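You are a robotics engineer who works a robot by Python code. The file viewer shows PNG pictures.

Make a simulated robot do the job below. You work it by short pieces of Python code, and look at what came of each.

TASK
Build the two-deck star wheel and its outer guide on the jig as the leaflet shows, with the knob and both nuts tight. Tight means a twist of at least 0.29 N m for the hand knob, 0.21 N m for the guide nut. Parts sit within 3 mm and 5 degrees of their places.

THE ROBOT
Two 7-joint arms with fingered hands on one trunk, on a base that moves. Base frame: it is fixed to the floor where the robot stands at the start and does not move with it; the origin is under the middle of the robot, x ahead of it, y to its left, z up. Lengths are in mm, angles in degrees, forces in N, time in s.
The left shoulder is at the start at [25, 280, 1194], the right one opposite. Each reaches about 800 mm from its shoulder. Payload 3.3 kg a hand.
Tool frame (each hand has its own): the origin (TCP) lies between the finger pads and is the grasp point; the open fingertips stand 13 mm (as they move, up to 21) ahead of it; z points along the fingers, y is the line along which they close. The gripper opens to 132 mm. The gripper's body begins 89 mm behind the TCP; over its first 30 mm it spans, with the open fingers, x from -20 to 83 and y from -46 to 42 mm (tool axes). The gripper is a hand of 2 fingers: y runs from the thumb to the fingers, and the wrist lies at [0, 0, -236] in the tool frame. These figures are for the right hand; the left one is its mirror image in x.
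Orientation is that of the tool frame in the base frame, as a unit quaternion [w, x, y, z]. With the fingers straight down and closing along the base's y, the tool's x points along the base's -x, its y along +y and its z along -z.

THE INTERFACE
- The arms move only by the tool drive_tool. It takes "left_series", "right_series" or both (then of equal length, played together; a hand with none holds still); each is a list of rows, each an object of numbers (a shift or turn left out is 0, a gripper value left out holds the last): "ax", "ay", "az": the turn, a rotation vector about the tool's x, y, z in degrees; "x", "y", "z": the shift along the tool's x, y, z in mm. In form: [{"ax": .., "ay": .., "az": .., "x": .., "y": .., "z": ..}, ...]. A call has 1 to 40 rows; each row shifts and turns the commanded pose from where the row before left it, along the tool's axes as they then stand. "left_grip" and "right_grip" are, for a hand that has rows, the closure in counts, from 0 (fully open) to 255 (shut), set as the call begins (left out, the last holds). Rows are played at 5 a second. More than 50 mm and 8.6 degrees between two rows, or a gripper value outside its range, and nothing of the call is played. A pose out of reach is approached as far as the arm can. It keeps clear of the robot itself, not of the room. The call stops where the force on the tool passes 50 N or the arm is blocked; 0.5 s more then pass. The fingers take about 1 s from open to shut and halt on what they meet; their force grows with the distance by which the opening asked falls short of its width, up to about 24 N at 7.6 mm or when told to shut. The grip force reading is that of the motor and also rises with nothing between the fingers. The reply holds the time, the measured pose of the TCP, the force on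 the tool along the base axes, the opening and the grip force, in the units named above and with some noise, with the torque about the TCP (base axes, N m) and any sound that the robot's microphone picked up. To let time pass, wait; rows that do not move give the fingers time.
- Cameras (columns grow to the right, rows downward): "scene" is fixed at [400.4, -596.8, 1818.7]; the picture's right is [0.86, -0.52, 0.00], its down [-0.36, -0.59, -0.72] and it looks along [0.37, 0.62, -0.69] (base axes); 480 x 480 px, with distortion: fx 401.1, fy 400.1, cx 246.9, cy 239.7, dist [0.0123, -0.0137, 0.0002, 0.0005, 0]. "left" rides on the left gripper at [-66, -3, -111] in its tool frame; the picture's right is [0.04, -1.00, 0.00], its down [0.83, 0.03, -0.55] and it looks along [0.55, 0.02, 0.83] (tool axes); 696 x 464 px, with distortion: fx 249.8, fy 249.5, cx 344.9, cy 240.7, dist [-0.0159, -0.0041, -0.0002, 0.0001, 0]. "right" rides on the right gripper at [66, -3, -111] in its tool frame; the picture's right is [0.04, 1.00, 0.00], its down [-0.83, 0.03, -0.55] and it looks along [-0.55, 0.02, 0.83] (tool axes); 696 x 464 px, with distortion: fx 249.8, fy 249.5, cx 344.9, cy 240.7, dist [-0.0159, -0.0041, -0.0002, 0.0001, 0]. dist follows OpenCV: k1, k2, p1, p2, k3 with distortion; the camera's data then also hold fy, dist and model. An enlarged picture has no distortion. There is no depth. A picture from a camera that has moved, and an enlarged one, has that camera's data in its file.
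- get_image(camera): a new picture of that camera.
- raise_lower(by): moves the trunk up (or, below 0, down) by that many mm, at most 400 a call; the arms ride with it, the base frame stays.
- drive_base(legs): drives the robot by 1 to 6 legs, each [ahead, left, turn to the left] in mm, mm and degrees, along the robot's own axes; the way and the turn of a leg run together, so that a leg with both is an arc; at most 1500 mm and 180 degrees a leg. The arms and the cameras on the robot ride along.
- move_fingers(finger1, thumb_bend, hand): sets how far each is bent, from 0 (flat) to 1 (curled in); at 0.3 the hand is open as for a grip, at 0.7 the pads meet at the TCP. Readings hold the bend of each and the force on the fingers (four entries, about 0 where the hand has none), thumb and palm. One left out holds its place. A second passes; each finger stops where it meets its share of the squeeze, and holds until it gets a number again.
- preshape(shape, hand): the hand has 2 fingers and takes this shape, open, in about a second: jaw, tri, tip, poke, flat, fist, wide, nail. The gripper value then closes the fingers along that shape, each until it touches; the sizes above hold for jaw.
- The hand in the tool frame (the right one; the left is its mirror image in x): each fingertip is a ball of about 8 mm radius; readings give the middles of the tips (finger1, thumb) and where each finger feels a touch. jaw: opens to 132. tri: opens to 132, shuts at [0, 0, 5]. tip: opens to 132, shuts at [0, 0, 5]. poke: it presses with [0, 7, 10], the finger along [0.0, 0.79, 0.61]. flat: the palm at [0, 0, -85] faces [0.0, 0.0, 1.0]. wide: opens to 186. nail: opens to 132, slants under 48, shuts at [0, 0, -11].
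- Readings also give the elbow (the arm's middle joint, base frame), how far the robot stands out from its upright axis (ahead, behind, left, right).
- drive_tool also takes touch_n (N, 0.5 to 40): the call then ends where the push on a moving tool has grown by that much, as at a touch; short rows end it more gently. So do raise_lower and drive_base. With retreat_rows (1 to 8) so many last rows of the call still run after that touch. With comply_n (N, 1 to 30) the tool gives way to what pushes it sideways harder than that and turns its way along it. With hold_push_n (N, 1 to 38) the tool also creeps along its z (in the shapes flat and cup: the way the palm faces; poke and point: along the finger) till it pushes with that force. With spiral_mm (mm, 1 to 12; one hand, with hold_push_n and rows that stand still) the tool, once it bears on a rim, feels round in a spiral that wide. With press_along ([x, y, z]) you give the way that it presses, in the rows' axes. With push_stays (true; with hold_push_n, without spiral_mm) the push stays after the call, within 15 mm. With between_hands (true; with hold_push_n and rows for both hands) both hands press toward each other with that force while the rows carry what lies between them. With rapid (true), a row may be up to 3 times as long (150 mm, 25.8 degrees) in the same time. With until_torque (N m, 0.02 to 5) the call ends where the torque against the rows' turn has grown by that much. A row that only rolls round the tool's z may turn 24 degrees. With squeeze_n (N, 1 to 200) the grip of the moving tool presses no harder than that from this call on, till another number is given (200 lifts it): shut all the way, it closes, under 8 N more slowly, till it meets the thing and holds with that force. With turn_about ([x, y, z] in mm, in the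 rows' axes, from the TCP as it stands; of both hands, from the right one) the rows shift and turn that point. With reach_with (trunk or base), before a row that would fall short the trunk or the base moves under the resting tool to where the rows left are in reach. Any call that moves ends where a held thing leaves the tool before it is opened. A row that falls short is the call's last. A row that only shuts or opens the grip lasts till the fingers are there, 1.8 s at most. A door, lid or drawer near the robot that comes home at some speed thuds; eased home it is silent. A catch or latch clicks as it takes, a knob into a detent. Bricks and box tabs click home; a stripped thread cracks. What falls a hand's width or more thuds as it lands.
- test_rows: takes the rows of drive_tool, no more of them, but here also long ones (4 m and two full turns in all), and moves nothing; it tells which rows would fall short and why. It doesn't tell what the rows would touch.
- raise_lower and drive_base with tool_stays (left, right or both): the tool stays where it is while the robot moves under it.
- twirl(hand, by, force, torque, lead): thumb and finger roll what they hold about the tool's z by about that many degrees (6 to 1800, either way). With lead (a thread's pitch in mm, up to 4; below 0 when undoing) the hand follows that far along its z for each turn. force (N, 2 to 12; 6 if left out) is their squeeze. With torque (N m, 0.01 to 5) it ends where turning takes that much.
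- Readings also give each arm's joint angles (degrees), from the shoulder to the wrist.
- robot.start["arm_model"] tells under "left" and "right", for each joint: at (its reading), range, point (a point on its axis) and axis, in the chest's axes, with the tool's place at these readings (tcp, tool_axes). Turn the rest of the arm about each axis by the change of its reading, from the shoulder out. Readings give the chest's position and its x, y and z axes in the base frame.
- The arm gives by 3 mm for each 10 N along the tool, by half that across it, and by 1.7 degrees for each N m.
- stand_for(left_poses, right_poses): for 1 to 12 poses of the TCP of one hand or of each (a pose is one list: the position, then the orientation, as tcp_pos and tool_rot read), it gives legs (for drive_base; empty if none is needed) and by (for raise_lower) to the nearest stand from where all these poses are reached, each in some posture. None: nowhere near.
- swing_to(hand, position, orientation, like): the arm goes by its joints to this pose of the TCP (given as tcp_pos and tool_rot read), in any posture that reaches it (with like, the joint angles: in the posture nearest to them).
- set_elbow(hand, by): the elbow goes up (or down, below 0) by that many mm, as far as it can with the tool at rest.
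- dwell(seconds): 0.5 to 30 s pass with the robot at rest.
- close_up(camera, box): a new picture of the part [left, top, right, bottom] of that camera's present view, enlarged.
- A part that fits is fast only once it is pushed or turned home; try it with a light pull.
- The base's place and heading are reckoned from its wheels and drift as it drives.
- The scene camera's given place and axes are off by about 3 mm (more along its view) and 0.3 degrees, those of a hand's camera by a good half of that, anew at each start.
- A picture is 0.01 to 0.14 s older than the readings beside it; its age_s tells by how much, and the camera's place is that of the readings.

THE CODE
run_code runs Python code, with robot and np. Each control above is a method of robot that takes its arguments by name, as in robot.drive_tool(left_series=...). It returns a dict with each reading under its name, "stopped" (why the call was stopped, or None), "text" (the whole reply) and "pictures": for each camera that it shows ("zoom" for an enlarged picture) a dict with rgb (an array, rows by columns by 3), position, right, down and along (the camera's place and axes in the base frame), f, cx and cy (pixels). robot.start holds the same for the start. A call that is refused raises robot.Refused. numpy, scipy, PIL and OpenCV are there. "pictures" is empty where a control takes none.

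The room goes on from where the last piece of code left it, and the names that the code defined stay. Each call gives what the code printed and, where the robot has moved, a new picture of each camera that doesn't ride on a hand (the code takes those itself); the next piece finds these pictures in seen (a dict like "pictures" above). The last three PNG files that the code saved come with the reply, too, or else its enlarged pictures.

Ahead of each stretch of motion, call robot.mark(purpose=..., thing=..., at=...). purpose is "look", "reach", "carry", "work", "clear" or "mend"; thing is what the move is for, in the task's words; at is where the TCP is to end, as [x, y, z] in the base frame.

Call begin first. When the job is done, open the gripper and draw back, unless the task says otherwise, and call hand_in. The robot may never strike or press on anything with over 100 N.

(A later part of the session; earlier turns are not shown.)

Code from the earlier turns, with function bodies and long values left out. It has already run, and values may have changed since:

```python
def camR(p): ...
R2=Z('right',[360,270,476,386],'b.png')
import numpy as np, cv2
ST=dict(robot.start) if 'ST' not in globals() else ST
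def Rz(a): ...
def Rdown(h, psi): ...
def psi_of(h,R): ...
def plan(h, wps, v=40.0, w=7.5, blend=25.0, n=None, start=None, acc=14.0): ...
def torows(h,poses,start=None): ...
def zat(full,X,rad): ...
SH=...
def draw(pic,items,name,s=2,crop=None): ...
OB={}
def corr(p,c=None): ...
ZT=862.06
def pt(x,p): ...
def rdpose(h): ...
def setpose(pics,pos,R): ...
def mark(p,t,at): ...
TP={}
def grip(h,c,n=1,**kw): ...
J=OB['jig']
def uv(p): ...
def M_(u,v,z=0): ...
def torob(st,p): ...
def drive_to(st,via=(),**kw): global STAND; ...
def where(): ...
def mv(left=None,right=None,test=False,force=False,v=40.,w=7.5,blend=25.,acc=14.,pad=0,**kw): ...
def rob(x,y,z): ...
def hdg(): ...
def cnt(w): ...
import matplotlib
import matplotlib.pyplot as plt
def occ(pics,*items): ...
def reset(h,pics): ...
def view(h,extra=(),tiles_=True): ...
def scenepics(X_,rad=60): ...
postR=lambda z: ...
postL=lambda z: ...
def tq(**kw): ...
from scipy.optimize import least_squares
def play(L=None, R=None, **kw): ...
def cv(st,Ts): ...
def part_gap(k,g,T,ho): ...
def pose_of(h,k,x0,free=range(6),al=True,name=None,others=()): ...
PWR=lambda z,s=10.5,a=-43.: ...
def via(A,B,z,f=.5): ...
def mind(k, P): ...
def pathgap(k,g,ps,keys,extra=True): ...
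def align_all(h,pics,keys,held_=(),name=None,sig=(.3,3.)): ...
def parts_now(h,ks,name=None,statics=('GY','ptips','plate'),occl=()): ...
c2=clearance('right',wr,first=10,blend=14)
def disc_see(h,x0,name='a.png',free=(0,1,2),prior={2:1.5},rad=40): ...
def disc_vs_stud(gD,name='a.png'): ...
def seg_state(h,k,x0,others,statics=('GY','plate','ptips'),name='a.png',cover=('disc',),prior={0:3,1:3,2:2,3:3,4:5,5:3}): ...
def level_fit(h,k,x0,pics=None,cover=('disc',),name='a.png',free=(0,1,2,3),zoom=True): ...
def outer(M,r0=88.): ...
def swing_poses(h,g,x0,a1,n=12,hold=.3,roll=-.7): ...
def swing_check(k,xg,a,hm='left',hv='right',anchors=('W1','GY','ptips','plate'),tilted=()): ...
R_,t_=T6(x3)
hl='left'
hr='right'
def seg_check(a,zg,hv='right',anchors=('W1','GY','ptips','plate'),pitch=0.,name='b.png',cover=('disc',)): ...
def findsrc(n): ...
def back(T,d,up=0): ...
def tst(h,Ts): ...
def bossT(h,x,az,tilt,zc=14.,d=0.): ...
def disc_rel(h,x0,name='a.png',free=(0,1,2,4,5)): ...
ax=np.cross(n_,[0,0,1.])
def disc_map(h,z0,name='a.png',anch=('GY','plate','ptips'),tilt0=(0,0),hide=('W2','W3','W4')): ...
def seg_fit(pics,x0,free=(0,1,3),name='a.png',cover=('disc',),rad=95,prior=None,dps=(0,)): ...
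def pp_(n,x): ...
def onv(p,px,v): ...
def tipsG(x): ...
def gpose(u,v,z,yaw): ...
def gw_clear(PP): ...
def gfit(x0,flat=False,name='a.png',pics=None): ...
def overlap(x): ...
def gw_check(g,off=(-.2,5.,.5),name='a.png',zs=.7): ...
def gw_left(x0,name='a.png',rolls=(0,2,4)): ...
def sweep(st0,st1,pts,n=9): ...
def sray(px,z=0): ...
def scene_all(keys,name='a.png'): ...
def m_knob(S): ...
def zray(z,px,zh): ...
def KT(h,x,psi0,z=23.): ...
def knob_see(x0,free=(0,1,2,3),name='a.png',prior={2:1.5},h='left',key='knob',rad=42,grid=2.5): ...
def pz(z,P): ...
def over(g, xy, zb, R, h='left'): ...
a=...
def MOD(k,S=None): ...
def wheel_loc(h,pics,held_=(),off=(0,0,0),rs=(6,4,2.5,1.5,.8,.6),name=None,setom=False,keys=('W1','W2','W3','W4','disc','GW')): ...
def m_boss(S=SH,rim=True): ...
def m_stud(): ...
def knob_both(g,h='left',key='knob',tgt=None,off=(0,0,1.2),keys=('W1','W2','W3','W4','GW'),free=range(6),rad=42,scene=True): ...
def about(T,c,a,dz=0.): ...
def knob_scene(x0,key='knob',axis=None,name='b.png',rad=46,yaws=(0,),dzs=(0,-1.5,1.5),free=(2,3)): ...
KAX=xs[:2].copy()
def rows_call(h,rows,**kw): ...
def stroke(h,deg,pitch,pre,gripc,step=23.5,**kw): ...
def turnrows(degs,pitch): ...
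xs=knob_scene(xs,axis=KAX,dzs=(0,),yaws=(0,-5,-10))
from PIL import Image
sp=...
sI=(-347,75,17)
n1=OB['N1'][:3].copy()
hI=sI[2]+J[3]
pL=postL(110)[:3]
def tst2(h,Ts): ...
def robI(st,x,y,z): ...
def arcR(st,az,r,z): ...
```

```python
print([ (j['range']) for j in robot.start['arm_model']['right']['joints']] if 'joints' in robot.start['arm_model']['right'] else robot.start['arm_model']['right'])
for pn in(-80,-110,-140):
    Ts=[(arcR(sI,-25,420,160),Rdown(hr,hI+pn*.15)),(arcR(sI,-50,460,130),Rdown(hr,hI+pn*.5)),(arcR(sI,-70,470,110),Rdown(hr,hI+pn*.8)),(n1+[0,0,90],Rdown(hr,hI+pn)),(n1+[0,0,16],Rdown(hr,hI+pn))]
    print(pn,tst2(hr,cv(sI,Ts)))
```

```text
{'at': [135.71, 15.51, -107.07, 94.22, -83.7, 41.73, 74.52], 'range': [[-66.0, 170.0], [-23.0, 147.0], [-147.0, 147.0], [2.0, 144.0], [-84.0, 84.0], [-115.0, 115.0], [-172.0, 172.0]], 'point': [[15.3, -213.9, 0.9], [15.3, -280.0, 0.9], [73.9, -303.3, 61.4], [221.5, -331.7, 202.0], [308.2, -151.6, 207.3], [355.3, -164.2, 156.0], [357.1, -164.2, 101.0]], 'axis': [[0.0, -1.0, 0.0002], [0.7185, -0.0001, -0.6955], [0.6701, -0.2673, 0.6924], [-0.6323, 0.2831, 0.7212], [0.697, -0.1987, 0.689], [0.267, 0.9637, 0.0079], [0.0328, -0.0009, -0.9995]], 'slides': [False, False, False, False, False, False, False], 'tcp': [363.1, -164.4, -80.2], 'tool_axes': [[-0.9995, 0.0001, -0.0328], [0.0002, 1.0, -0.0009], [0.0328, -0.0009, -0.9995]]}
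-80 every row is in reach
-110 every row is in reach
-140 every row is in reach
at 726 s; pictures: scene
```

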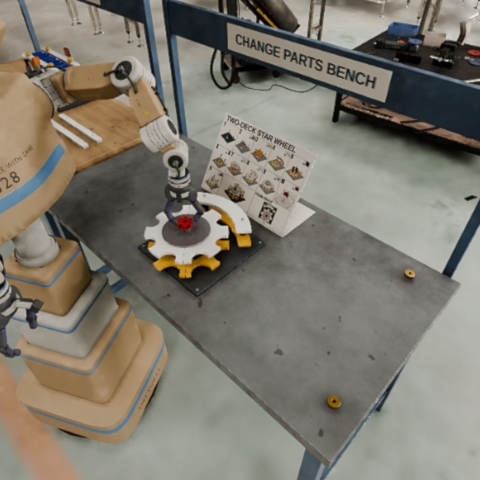

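```python
pn=-85
T0=[(arcR(sI,-25,420,160),Rdown(hr,hI+pn*.15)),(arcR(sI,-50,460,130),Rdown(hr,hI+pn*.5)),(arcR(sI,-70,470,110),Rdown(hr,hI+pn*.8)),(n1+[0,0,90],Rdown(hr,hI+pn)),(n1+[0,0,16],Rdown(hr,hI+pn))]
for pp in(20,40,60,75):
    Ts=T0+[(n1+[0,0,70],Rdown(hr,hI+pn))]+[(arcR(sI,-88+105*f,475,z),Rdown(hr,hI+pn+(pp-pn)*f)) for f,z in((.25,130),(.5,165),(.75,175))]+[(pL+[0,0,55],Rdown(hr,hI+pp)),(pL+[0,0,16],Rdown(hr,hI+pp))]+[(pL+[0,0,16],Rdown(hr,hI+pp-a)) for a in(100,200,300)]
    print(pp,tst2(hr,cv(sI,Ts)))
```

```text
20 every row is in reach
40 every row is in reach
60 every row is in reach
75 right hand would fall short: row 11 (row 11: joint 3, 7 at its end (1 is at the shoulder); short by 39.0 mm and 0.0 degrees; another posture of the arm reaches the last pose; with reach_with the robot looks for a place from which the rows are in reach)
at 726 s; pictures: scene
```

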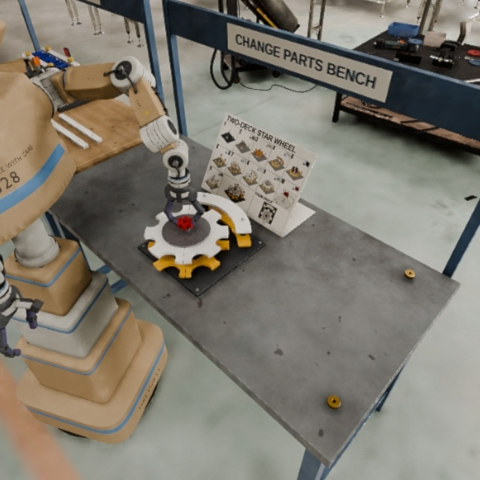

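```python
p,R=TP[hl]
W=[(p+[0,0,50],R),(rob(335,300,205),R)]
print(tq(left=W))
P=plan(hl,W,start=TP[hl])
mark('clear','red hand knob',W[-1][0])
r=play(L=[TP[hl]]*2+P,left_grip=cnt(62))
xs=knob_scene(xs,axis=KAX,dzs=(0,),yaws=(0,))
```

```text
(True, '10 rows; every row is in reach')
t 730.3 stopped: None
left [ 746.84  493.47 1065.3 ] psi 56.2 F [-0.7, 0.6, 0.3] T [0.01, -0.01, 0.0] w 63.0 gf 0.0 tips [[-0.4, 39.6, 5.5], [0.0, -40.5, 4.5]] ff [0.1, 0.0] q [125, 43, -124, 121, -70, 16, -4]
right [ 235.84   82.77 1038.2 ] psi -38.7 F [0.7, 0.0, -0.2] T [0.0, 0.0, 0.02] w 52.7 gf 0.0 tips [[-0.4, 34.3, 5.1], [-0.6, -34.4, 5.0]] ff [0.0, 0.1] q [123, 57, -124, 131, -75, 9, -118]
  > left joints allow a turn about the tool's z of: [170.0, -170.0]
  > stops so far: 1, the hardest at 53 N
scene: knob base 128.51 yaw 58.9 inl 102 [0.41 0.33]
at 730 s; pictures: scene, b.png
```

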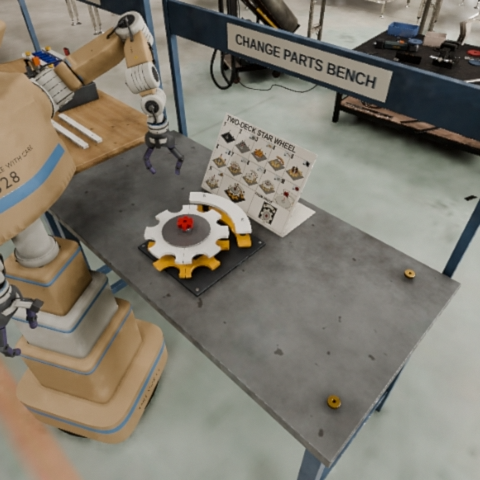

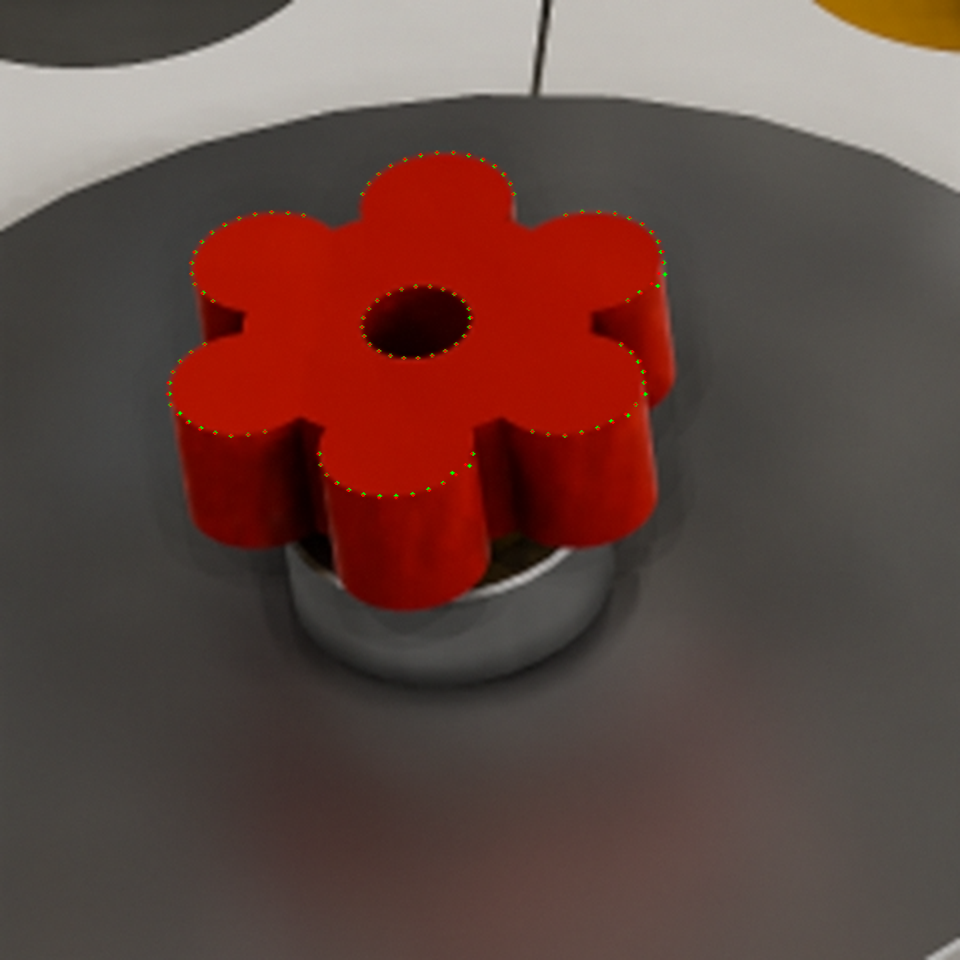

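```python
OB['knob']=xs.copy();OB['knob'][2]=ZT+128.4
mark('reach','brass guide nut',robI(sI,291,-347,175))
r=drive_to(sI)
pics=view(hr);Image.fromarray(pics[0]['rgb']).save('a.png')
```

```text
[[112.9, -277.4, 79.42]] now at [-341.72   72.67   17.98]
t 734.2 stopped: None
left [ 482.55  709.57 1065.7 ] psi 136.5 F [0.0, 0.0, -0.6] T [-0.01, -0.03, -0.01] w 63.0 gf 0.1 tips [[-0.4, 39.6, 5.5], [0.0, -40.5, 4.5]] ff [0.0, 0.0] q [125, 43, -124, 121, -70, 16, -4]
right [ 801.8   137.87 1039.5 ] psi 41.5 F [-0.2, -0.7, 0.4] T [-0.05, -0.02, 0.03] w 52.7 gf 0.0 tips [[-0.4, 34.3, 5.1], [-0.6, -34.4, 5.0]] ff [0.0, 0.0] q [123, 57, -124, 131, -75, 9, -118]
  > stops so far: 1, the hardest at 53 N
  > cut short: leg 1
at 734 s; pictures: scene, a.png
```

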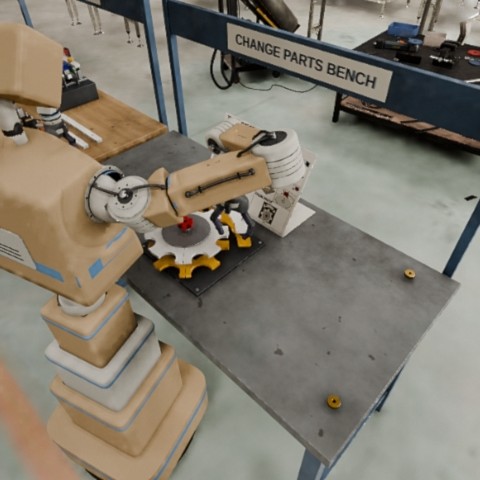

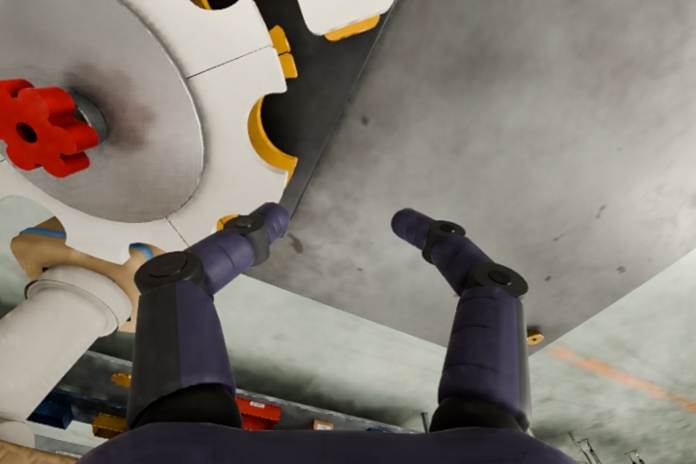

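```python
print([l for l in r['text'].split('\n') if not l.startswith(('left_','right_'))])
O=wheel_loc(hr,pics,keys=('W1','W2','W3','W4','disc','GW'),rs=(12,9,6,4,2.5,1.5,.8,.6),setom=True,name='a.png');TP[hl]=rdpose(hl)
print(where())
z=zat(pics[0],n1+[0,0,8],30);setpose([z],pics[0]['position'],camR(pics[0]))
draw(z,[(MOD('N1'),OB['N1'])],'b.png',s=1.5)
zN1a=z
```

```text
['t: 734.2', 'trunk travel left (down, up): [-593.0, 168.0]', 'robot x, y, heading: [374.7, 266.7, 34.6]', 'stands out: [413.0, 296.0, 535.0, 581.0]', 'chest position: [376.5, 270.1, 1310.9]', 'chest axes: [[0.8229, 0.5681, -0.0087], [-0.5681, 0.823, 0.0], [0.0071, 0.0049, 1.0]]', 'stops so far: 1, the hardest at 53 N', 'cut short: leg 1']
loc right [ 803.02  139.32 1039.86] psi 41.90 lean [ 0.11 -0.3 ] | -readings [1.49 2.23 0.17] [-0.16 -0.19  0.29] | -planned [1.49 2.23 0.17] | {'W1': (35, 0.94), 'W2': (28, 0.18), 'W3': (4, 0.85), 'W4': (43, 0.1), 'disc': (64, 0.18), 'GW': (12, 0.22)}
OM [-4.32 -6.64 -0.97]
[-340.91   72.47   18.28]
at 734 s; pictures: a.png, b.png
```

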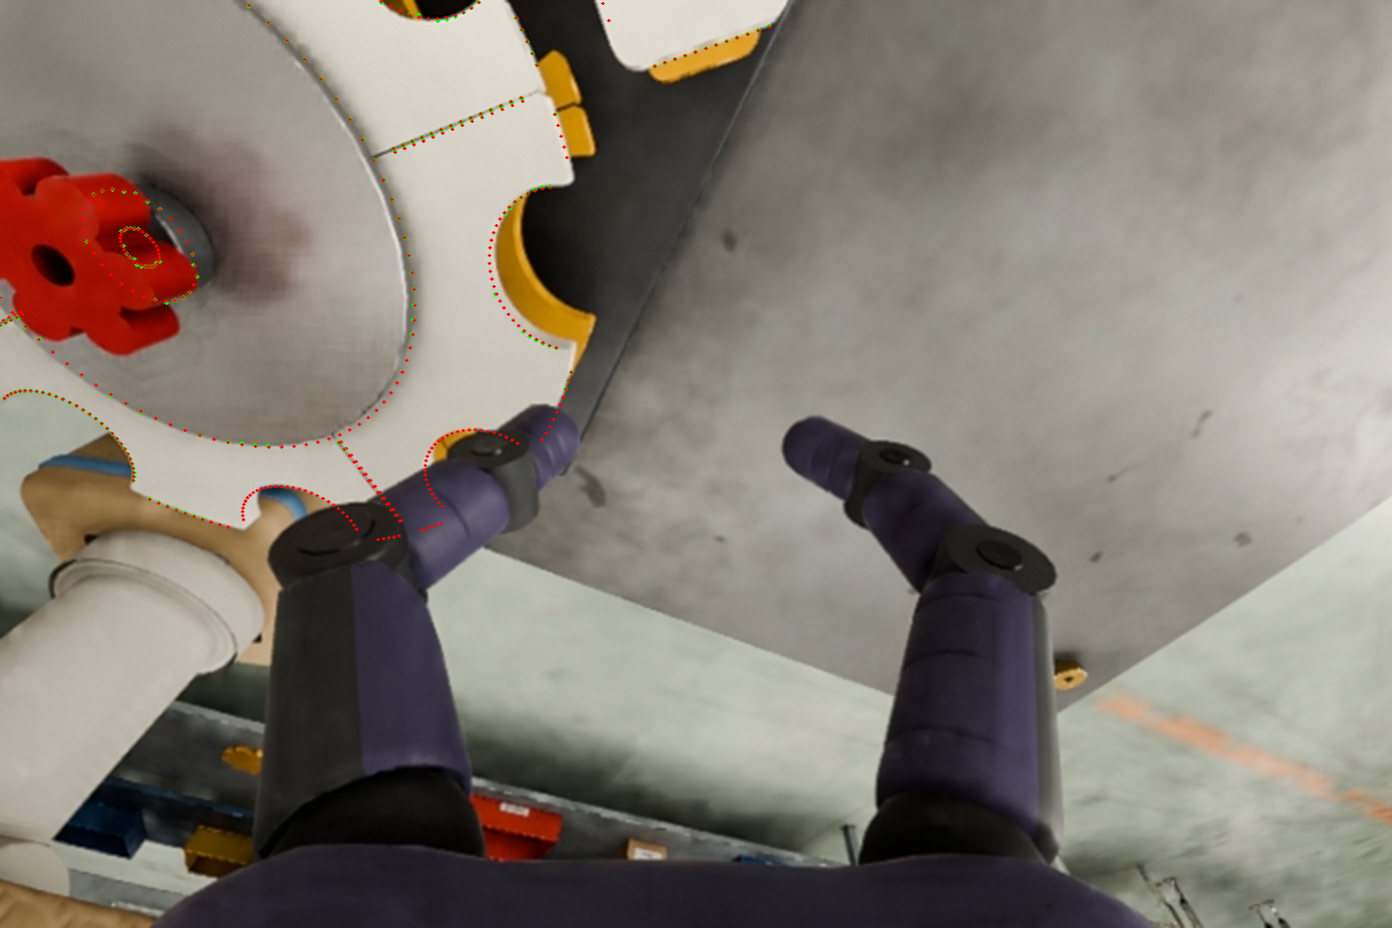

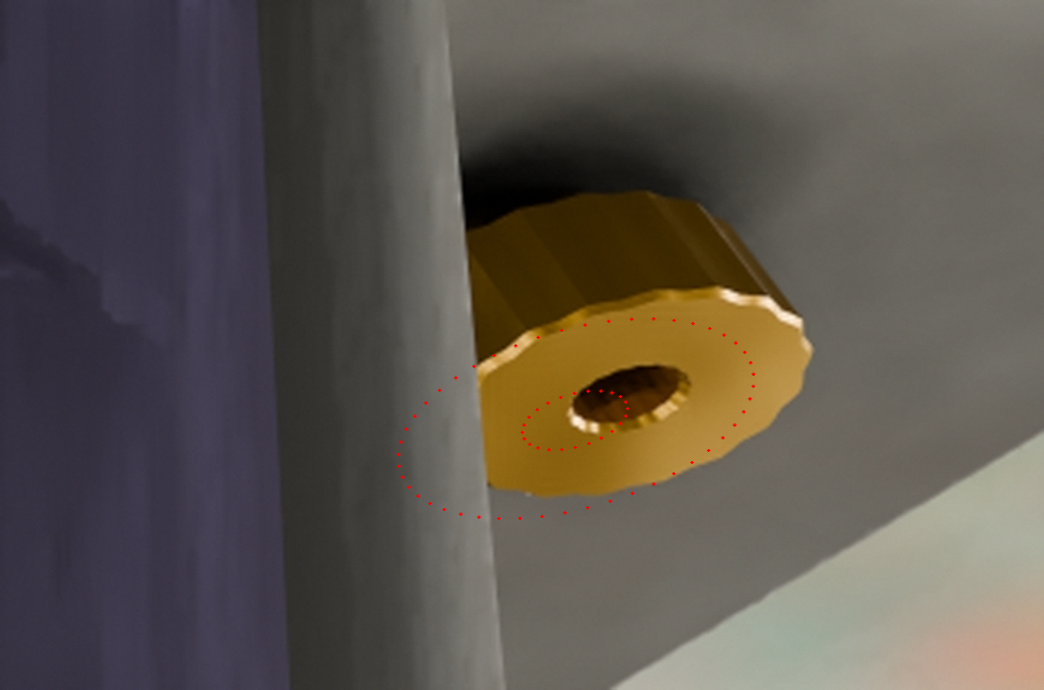

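```python
sI=tuple(where());hI=hdg();pn=-85
for rr in(330,360,390,420):
    W=[(arcR(sI,-35,rr,160),Rdown(hr,hI-25)),(arcR(sI,-62,(rr+470)/2+10,125),Rdown(hr,hI-58)),(n1+[0,0,60],Rdown(hr,hI+pn))]
    print(rr,tq(right=W,blend=60))
```

```text
330 (False, '18 rows; right hand would fall short: row 8, 9, 10, 11, 12, 13, 14, 15, 16 (row 8: joint 3, 5 at its end (1 is at the shoulder); short by 10.0 mm and ')
360 (False, '19 rows; right hand would fall short: row 10, 11, 12, 13, 14, 15, 16 (row 10: joint 3, 5 at its end (1 is at the shoulder); short by 19.0 mm and 3.0 d')
390 (False, '19 rows; right hand would fall short: row 12, 13, 14, 15, 16 (row 12: joint 3, 5 at its end (1 is at the shoulder); short by 20.0 mm and 3.0 degrees; ')
420 (True, '19 rows; every row is in reach')
at 734 s; pictures: scene
```

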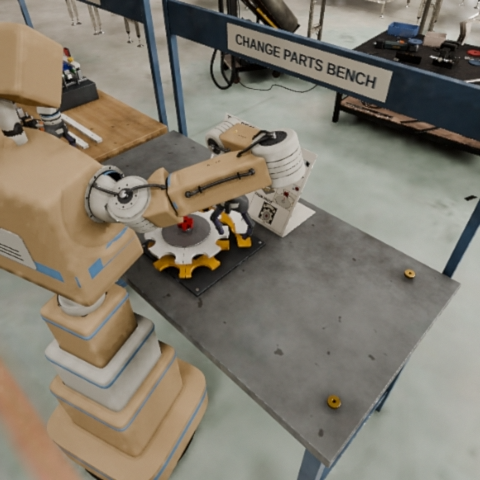

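```python
W=[(arcR(sI,-35,430,155),Rdown(hr,hI-25)),(arcR(sI,-62,465,115),Rdown(hr,hI-58)),(n1+[0,0,56],Rdown(hr,hI+pn))]
mark('reach','brass guide nut',W[-1][0])
r=mv(right=W,blend=60,right_grip=cnt(50))
pics=view(hr);reset(hr,pics);occ(pics)
z=zat(pics[0],n1+[0,0,10],34);setpose([z],pics[0]['position'],camR(pics[0]));z['caps']=pics[0]['caps'];occ([z])
draw(z,[(MOD('N1'),OB['N1'])],'b.png',s=1.5);Image.fromarray(pics[0]['rgb']).save('a.png')
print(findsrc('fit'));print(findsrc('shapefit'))
```

```text
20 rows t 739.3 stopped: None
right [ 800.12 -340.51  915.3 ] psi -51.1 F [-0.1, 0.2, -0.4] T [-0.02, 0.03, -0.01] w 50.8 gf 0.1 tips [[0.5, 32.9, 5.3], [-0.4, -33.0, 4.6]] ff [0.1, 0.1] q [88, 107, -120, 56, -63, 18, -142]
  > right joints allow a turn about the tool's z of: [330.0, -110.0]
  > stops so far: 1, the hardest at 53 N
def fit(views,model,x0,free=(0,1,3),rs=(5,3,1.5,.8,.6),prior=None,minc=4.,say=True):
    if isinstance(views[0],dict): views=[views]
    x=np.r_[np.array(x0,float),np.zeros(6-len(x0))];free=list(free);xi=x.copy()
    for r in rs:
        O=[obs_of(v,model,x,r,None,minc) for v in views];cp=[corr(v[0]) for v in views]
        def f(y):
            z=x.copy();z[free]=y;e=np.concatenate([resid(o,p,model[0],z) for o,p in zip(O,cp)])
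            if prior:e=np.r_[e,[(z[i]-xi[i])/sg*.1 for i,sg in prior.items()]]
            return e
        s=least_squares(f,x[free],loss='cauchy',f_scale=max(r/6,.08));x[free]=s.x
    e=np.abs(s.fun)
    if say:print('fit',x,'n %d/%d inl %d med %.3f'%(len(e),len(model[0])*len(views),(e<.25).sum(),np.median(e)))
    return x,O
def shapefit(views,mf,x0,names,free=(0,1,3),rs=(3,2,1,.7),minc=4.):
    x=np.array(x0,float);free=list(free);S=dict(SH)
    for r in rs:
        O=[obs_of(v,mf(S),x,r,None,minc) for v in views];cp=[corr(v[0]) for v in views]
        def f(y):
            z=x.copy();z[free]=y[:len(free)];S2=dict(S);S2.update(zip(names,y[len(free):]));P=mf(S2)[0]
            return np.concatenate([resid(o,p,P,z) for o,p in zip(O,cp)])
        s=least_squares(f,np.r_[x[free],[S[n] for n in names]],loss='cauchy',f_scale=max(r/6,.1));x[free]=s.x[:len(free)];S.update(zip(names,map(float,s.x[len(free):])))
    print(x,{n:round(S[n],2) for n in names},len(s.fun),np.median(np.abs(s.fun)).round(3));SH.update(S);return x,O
at 739 s; pictures: scene, b.png, a.png
```

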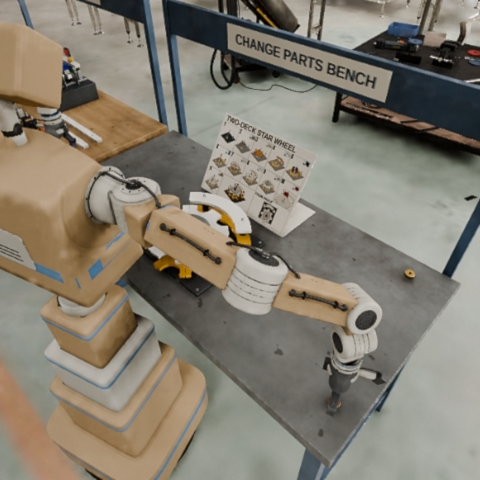

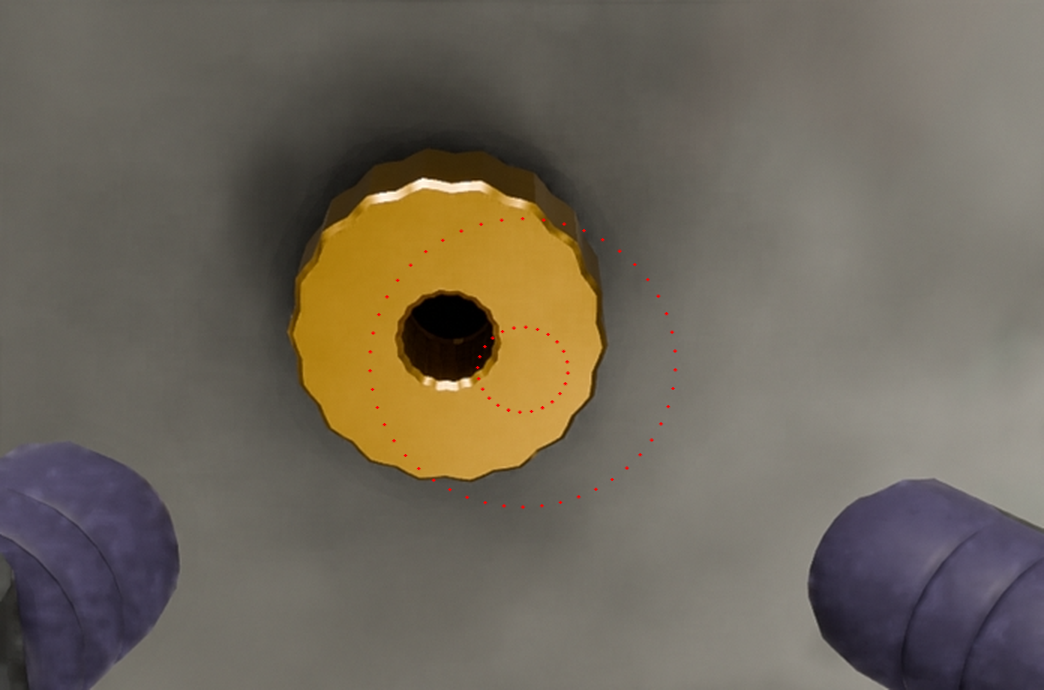

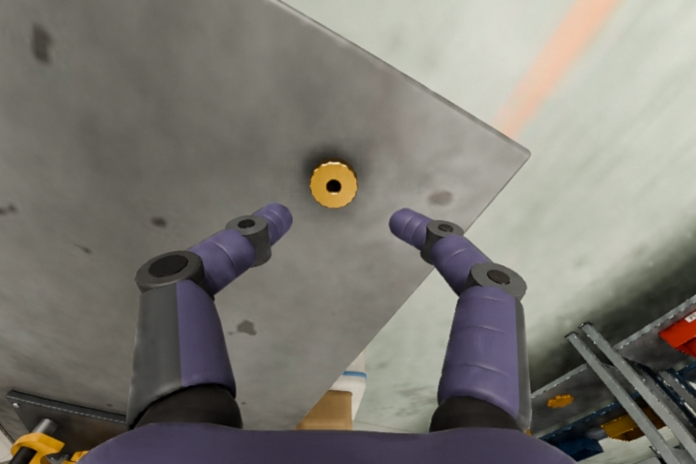

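```python
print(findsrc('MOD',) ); 
import inspect
M=MOD('N1');print(len(M),[getattr(m,'shape',m) for m in M]);print(M[0][:3],M[1][:3])
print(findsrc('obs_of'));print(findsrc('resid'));print({k:v for k,v in SH.items() if k[0] in 'nk'})
# outline of the nut in the enlarged hand picture
import cv2
rgb=z['rgb'].astype(float);print(rgb.shape)
m=((rgb[...,0]-rgb[...,2])>22).astype(np.uint8);cs,_=cv2.findContours(m,cv2.RETR_EXTERNAL,cv2.CHAIN_APPROX_NONE);c=max(cs,key=len)[:,0].astype(float)
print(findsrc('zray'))
```

```text
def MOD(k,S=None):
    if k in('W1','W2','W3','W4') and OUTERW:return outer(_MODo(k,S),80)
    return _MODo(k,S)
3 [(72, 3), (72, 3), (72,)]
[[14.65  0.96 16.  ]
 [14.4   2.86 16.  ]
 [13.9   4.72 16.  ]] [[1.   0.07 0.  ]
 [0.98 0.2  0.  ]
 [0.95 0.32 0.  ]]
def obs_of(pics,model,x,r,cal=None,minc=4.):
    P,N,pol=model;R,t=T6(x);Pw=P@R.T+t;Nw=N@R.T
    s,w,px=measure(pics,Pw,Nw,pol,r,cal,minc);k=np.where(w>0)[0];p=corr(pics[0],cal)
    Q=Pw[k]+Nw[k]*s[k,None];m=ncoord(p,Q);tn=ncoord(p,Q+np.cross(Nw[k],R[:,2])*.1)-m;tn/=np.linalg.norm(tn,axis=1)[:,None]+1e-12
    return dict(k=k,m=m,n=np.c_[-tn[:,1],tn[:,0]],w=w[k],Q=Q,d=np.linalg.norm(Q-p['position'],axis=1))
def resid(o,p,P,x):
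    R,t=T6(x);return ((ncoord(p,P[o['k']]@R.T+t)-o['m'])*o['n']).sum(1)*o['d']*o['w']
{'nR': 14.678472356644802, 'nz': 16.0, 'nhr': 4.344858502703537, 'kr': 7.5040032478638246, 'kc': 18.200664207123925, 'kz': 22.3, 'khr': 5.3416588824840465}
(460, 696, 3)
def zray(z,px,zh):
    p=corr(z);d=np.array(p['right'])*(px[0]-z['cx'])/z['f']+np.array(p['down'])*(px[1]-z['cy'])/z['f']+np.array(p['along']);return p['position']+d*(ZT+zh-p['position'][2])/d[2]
at 739 s; pictures: none, as the robot has not moved
```

```python
import matplotlib;matplotlib.use('Agg');import matplotlib.pyplot as plt
def outline(z,thr=22,zh=16):
    rgb=z['rgb'].astype(float);big=cv2.resize(rgb,None,fx=3,fy=3,interpolation=cv2.INTER_CUBIC)
    m=((big[...,0]-big[...,2])>thr).astype(np.uint8);cs,_=cv2.findContours(m,cv2.RETR_EXTERNAL,cv2.CHAIN_APPROX_NONE);c=max(cs,key=len)[:,0].astype(float)
    c=(c+.5)/3-.5
    return np.array([zray(z,q,zh) for q in c])
def farfit(z,P,half=80):
    c=P.mean(0)[:2];d=c-corr(z)['position'][:2];a0=np.arctan2(d[1],d[0])
    for it in range(4):
        a=(np.arctan2(P[:,1]-c[1],P[:,0]-c[0])-a0+np.pi)%(2*np.pi)-np.pi;k=np.abs(a)<np.radians(half)
        s=least_squares(lambda y:np.hypot(P[k,0]-y[0],P[k,1]-y[1])-y[2],np.r_[c,14.7]);c=s.x[:2]
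    return c,s.x[2],np.degrees(a+a0),np.hypot(P[:,0]-c[0],P[:,1]-c[1])
fig,ax=plt.subplots(2,1,figsize=(12,8))
P=outline(z,thr=30);c,R_,a,rr=farfit(z,P,88);print(c,R_);ax[0].plot(a,rr,'.',ms=2);ax[0].grid()
sp=scenepics([pt(OB['N2'],[0,0,8])],24);P2=outline(sp[0],thr=40);c2,R2,a,rr=farfit(sp[0],P2,88);print(c2,R2,OB['N2']);ax[1].plot(a,rr,'.',ms=2);ax[1].grid()
plt.savefig('a.png');plt.close()
```

```text
Traceback (most recent call last):
  File "code399", line 1, in <module>
    import matplotlib;matplotlib.use('Agg');import matplotlib.pyplot as plt
    ^^^^^^^^^^^^^^^^^
ModuleNotFoundError: No module named 'matplotlib'
at 739 s; pictures: none, as the robot has not moved
```

```python
def outline(z,thr=22,zh=16):
    rgb=z['rgb'].astype(float);big=cv2.resize(rgb,None,fx=3,fy=3,interpolation=cv2.INTER_CUBIC)
    m=((big[...,0]-big[...,2])>thr).astype(np.uint8);cs,_=cv2.findContours(m,cv2.RETR_EXTERNAL,cv2.CHAIN_APPROX_NONE);c=max(cs,key=len)[:,0].astype(float)
    c=(c+.5)/3-.5
    return np.array([zray(z,q,zh) for q in c])
def farfit(z,P,half=80):
    c=P.mean(0)[:2];d=c-corr(z)['position'][:2];a0=np.arctan2(d[1],d[0])
    for it in range(4):
        a=(np.arctan2(P[:,1]-c[1],P[:,0]-c[0])-a0+np.pi)%(2*np.pi)-np.pi;k=np.abs(a)<np.radians(half)
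        s=least_squares(lambda y:np.hypot(P[k,0]-y[0],P[k,1]-y[1])-y[2],np.r_[c,14.7]);c=s.x[:2]
    return c,s.x[2],np.degrees(a),np.hypot(P[:,0]-c[0],P[:,1]-c[1]),np.degrees(a0)
img=np.full((800,1300,3),255,np.uint8)
def pl(a,rr,y0):
    for v in(14,14.5,15,15.5):cv2.line(img,(0,int(y0-(v-14.7)*120)),(1300,int(y0-(v-14.7)*120)),(200,200,200),1)
    for x_,y_ in zip(a,rr):cv2.circle(img,(int(650+x_*3.5),int(y0-(y_-14.7)*120)),1,(200,0,0),-1)
P=outline(z,thr=22);c,R_,a,rr,a0=farfit(z,P,88);print(c,R_,a0);pl(a,rr,250)
k=np.abs(a)<88
for n in(16,17,18,19,20):print(n,np.abs(((rr[k]-R_)*np.exp(1j*n*np.radians(a[k]))).mean()*2).round(3))
sp=scenepics([pt(OB['N2'],[0,0,8])],24);P2=outline(sp[0],thr=30);c2,R2,a,rr,a0=farfit(sp[0],P2,88);print(c2,R2,OB['N2']);pl(a,rr,650)
Image.fromarray(img).save('a.png')
```

```text
[ 807.   -341.08] 14.980309143600417 124.99246013074163
16 0.005
17 0.157
18 0.238
19 0.146
20 0.005
[1265.62 -151.56] 15.007032382190959 [1265.74 -151.63  862.06    0.      0.      0.  ]
at 739 s; pictures: a.png
```

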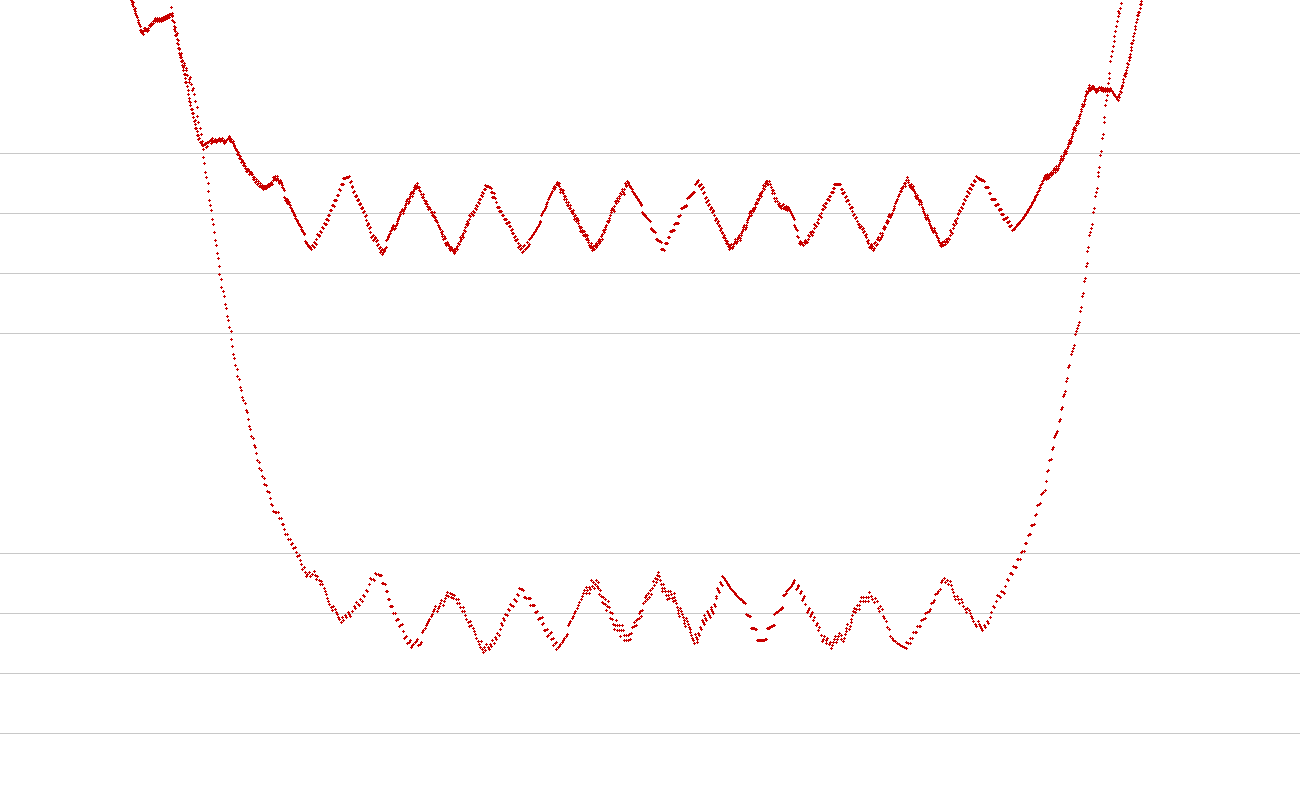

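```python
NR=14.74
def nut_hand(h,guess,rad=30,half=80,name='b.png',thr=22,pics=None,R0=NR):
    # guess: rough middle of the nut's top; gives the middle of its top, the flutes' phase and the head's thickness
    if pics is None:pics=view(h);reset(h,pics)
    z=zat(pics[0],guess,rad);setpose([z],pics[0]['position'],camR(pics[0]));cam=corr(z)['position'];zh=guess[2]-ZT
    P=outline(z,thr,zh);c,R_,a,rr,a0=farfit(z,P,half);s=R0/R_;top=cam+(np.r_[c,ZT+zh]-cam)*s+[0,0,.5]
    k=np.abs(a)<half;w=((rr[k]-R_)*np.exp(18j*np.radians(a[k]+a0))).mean()*2;ph=np.degrees(np.angle(w))/18
    kn=np.abs(a)>165;d=np.linalg.norm(c-cam[:2]);th=(cam[2]-top[2]+.5)*((d*s-R0)/((d-rr[kn].mean())*s)-1)+.5
    print('nut top',top.round(2),'z %.1f'%(top[2]-ZT),'flute amp %.2f peak at %.1f'%(abs(w),ph),'head %.1f'%th,'rms %.2f'%np.std(rr[k]),'| in the tool',(TP[h][1].T@(top-TP[h][0])).round(2))
    if name:
        im=cv2.resize(z['rgb'],None,fx=1.5,fy=1.5,interpolation=cv2.INTER_CUBIC);t=np.radians(np.arange(0,360,10)+ph);r_=np.where(np.arange(36)%2,14.4,15)
        for Q in(top-[0,0,.5]+np.c_[r_*np.cos(t),r_*np.sin(t),0*t],top+4.8*np.c_[np.cos(t),np.sin(t),0*t]):
            for q in pz(z,Q)[0]:cv2.circle(im,tuple(int(round(v)) for v in(q+.5)*1.5-.5),2,(255,0,0),-1)
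        Image.fromarray(im).save(name)
    return top,ph
top,ph=nut_hand(hr,np.array([807,-341,ZT+17.]))
print(TP[hr][0],psi_of(hr,TP[hr][1]),TP[hr][1][:,2]*57.3)
```

```text
nut top [ 807.49 -341.88  880.91] z 18.9 flute amp 0.23 peak at -1.4 head 9.9 rms 0.17 | in the tool [ 5.87 -6.15 35.05]
[ 799.26 -341.19  916.02] -51.131272950879506 [ -0.41   0.04 -57.3 ]
at 739 s; pictures: b.png
```

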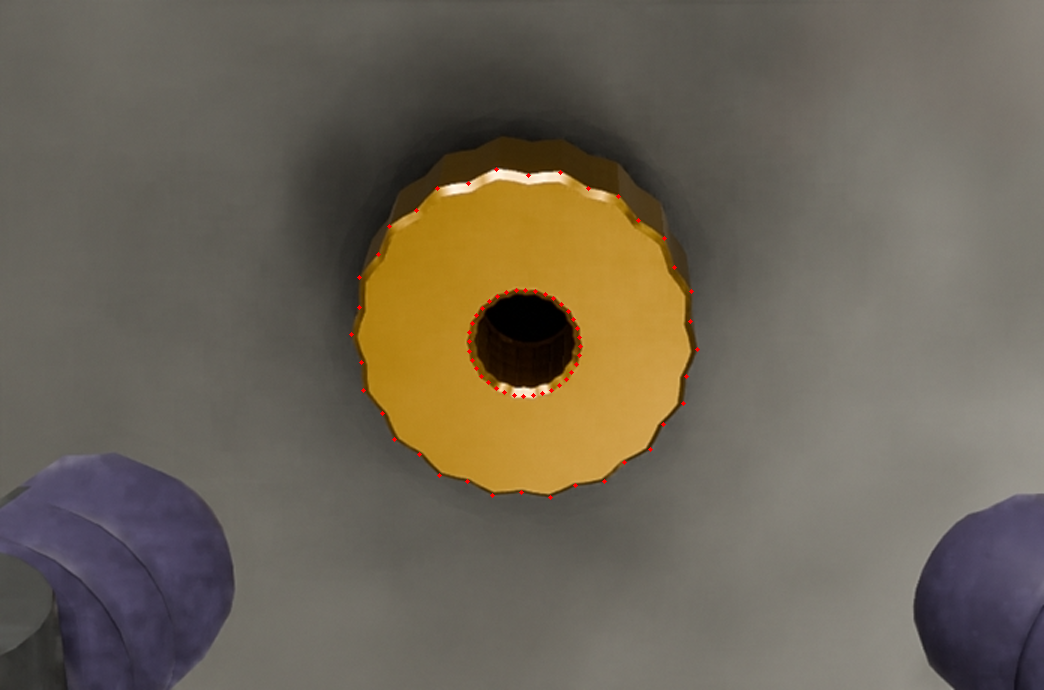

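```python
psi=ph+10+90-160;print(psi)
Rn=Rdown(hr,psi)
W=[(top+[0,0,17],Rn),(top+[0,0,0],Rn)]
mark('reach','brass guide nut',W[-1][0])
r=mv(right=W,v=14,acc=6,blend=8,right_grip=cnt(44))
top2,ph2=nut_hand(hr,top,half=60)
```

```text
-61.44806514656992
5 rows t 740.7 stopped: None
right [ 807.1  -341.53  880.1 ] psi -61.9 F [0.0, 0.0, -0.1] T [0.01, -0.01, -0.03] w 43.2 gf 0.1 tips [[-0.1, 29.8, 4.9], [0.1, -31.5, 5.4]] ff [0.1, 0.1] q [98, 102, -141, 52, -52, 24, -126]
  > right joints allow a turn about the tool's z of: [360.0, -60.0]
  > stops so far: 1, the hardest at 53 N
nut top [ 806.88 -341.75  879.08] z 17.0 flute amp 0.22 peak at -1.6 head 10.3 rms 0.16 | in the tool [ 0.36 -0.17  1.29]
at 741 s; pictures: scene, b.png
```

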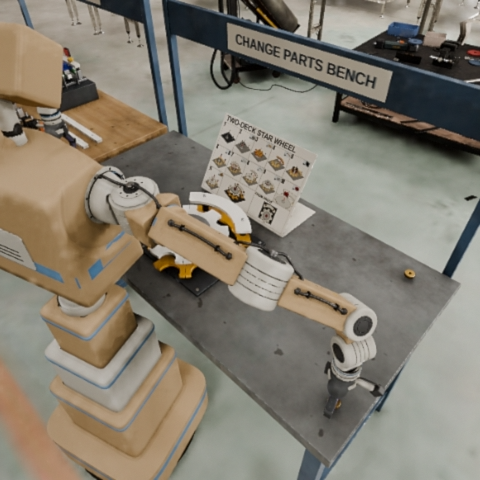

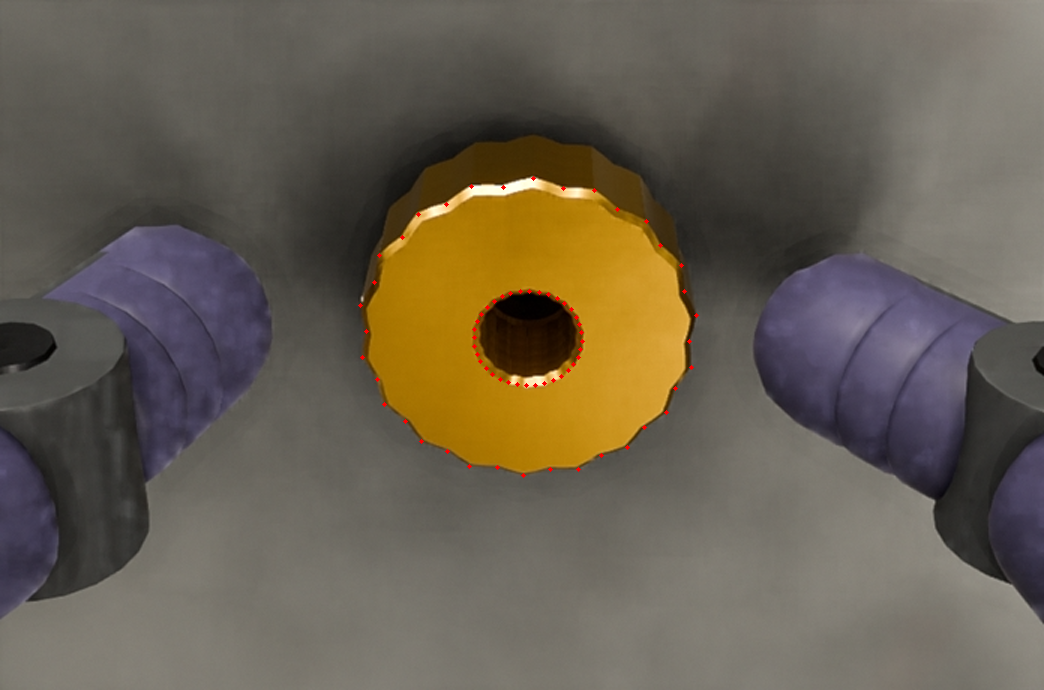

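```python
r=rows_call(hr,[dict(z=1.4,x=.2)])
r=grip(hr,cnt(21),n=2)
top3,ph3=nut_hand(hr,top2,half=55)
print(ST['right_touch'])
```

```text
t 741.0 stopped: None
right [ 807.59 -341.94  878.9 ] psi -61.9 F [-1.1, 0.2, 0.4] T [-0.02, 0.03, 0.01] w 43.2 gf 0.1 tips [[-0.1, 29.8, 4.9], [0.1, -31.5, 5.4]] ff [0.0, 0.0] q [98, 102, -142, 52, -51, 25, -126]
  > right joints allow a turn about the tool's z of: [360.0, -60.0]
  > stops so far: 1, the hardest at 53 N
t 742.5 stopped: None
right [ 807.39 -341.93  878.8 ] psi -61.9 F [0.4, -0.4, 0.5] T [-0.01, -0.01, 0.05] w 27.2 gf 18.4 tips [[0.5, 19.3, 3.9], [-0.3, -20.0, 4.2]] ff [17.2, 17.2] q [98, 102, -142, 52, -51, 25, -126]
  > left_mean force: [-0.23, 0.0, -0.04]
  > right_mean force: [-0.09, 0.06, -0.23]
  > right_touch: [[0.5, 14.2, 3.8], [0.1, -16.1, 3.7]]
  > right joints allow a turn about the tool's z of: [360.0, -60.0]
  > stops so far: 1, the hardest at 53 N
nut top [ 808.08 -341.22  879.33] z 17.3 flute amp 0.22 peak at -3.7 head 10.1 rms 0.16 | in the tool [-0.66 -1.3  -0.14]
[[0.5, 14.2, 3.8], [0.1, -16.1, 3.7]]
at 743 s; pictures: scene, b.png
```

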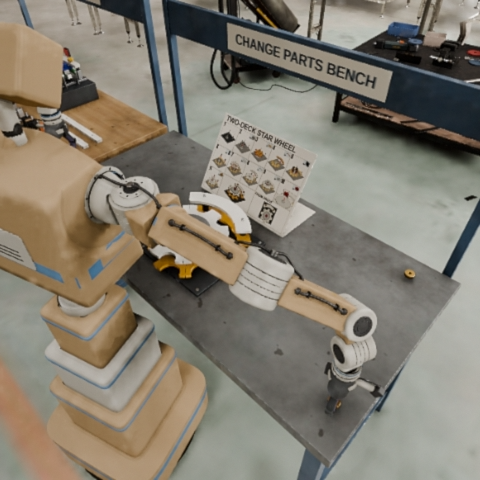

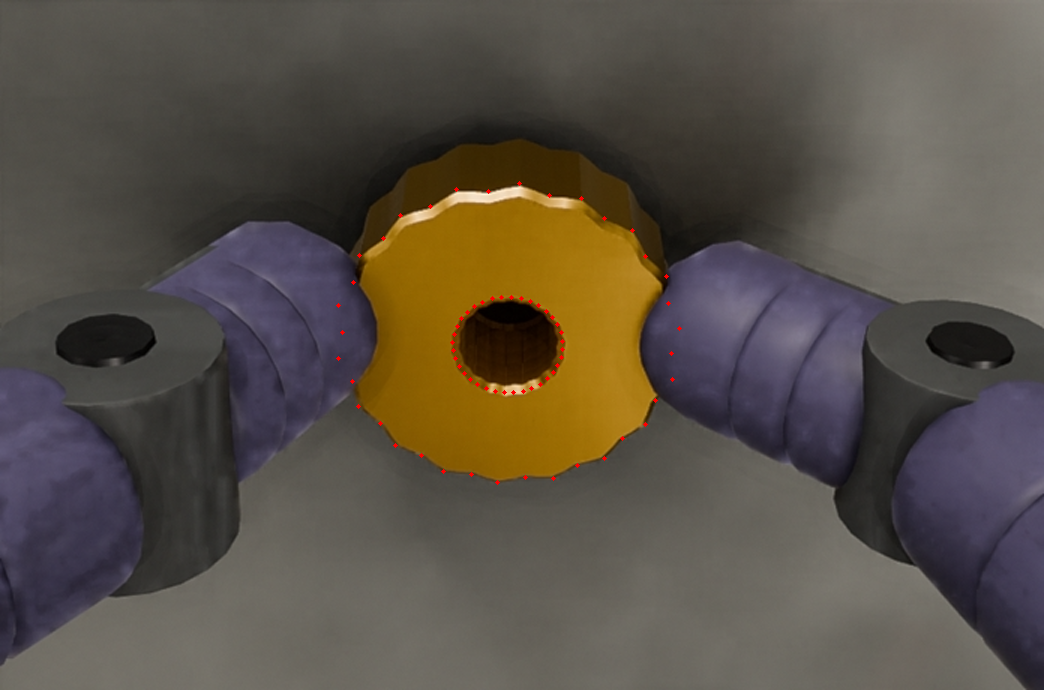

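```python
p,R=TP[hr];pn=psi_of(hr,R)-hI;pp=38
azn=np.degrees(np.arctan2(*(torob(sI,uv(p))-[25,-280])[::-1]));azp=np.degrees(np.arctan2(*(torob(sI,(157.7,91))-[25,-280])[::-1]));print(pn,azn,azp)
W=[(p+[0,0,45],R)]+[(arcR(sI,azn+(azp-azn)*f,470,z_),Rdown(hr,hI+pn+(pp-pn)*f)) for f,z_ in((.22,125),(.45,172),(.72,185))]+[(pL+[0,0,70],Rdown(hr,hI+pp))]
ok=tq(right=W,blend=50);print(ok)
if ok[0]:
    mark('carry','brass guide nut',W[-1][0])
    r=mv(right=W,blend=50,v=38,acc=10)
    pics=view(hr);O=wheel_loc(hr,pics,keys=('W1','W2','W3','W4','GW'),rs=(9,6,4,2.5,1.5,.8,.6),name='a.png')
    top,ph=nut_hand(hr,TP[hr][0]+TP[hr][1]@[-.6,-1.3,0],half=55,pics=pics,rad=40)
```

```text
-95.48826666294215 -89.74469917498949 17.269747381632957
(True, '27 rows; every row is in reach')
29 rows t 749.5 stopped: None
right [ 843.86  415.36 1043.  ] psi 71.5 F [1.2, 0.3, -0.4] T [-0.03, -0.01, 0.01] w 26.0 gf 14.6 tips [[-0.1, 19.0, 5.0], [-0.3, -20.0, 4.2]] ff [12.8, 12.8] q [108, 2, -121, 63, -70, 29, -156]
  > right_touch: [[0.2, 13.9, 4.6], [-0.6, -14.6, 3.8]]
  > right joints allow a turn about the tool's z of: [340.0, -30.0]
  > stops so far: 1, the hardest at 53 N
loc right [ 847.99  415.09 1042.14] psi 71.12 lean [ 0.15 -0.05] | -readings [ 3.49  0.1  -0.71] [-0.32  0.14 -0.41] | -planned [ 3.49  0.1  -0.71] | {'W1': (98, 0.11), 'W2': (79, 0.28), 'W3': (1, 0.01), 'W4': (5, 0.17), 'GW': (158, 0.09)}
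nut top [ 845.5   417.59 1060.62] z 198.6 flute amp 1.19 peak at 4.5 head 24.0 rms 2.40 | in the tool [  1.57  -3.11 -18.49]
at 750 s; pictures: scene, a.png, b.png
```

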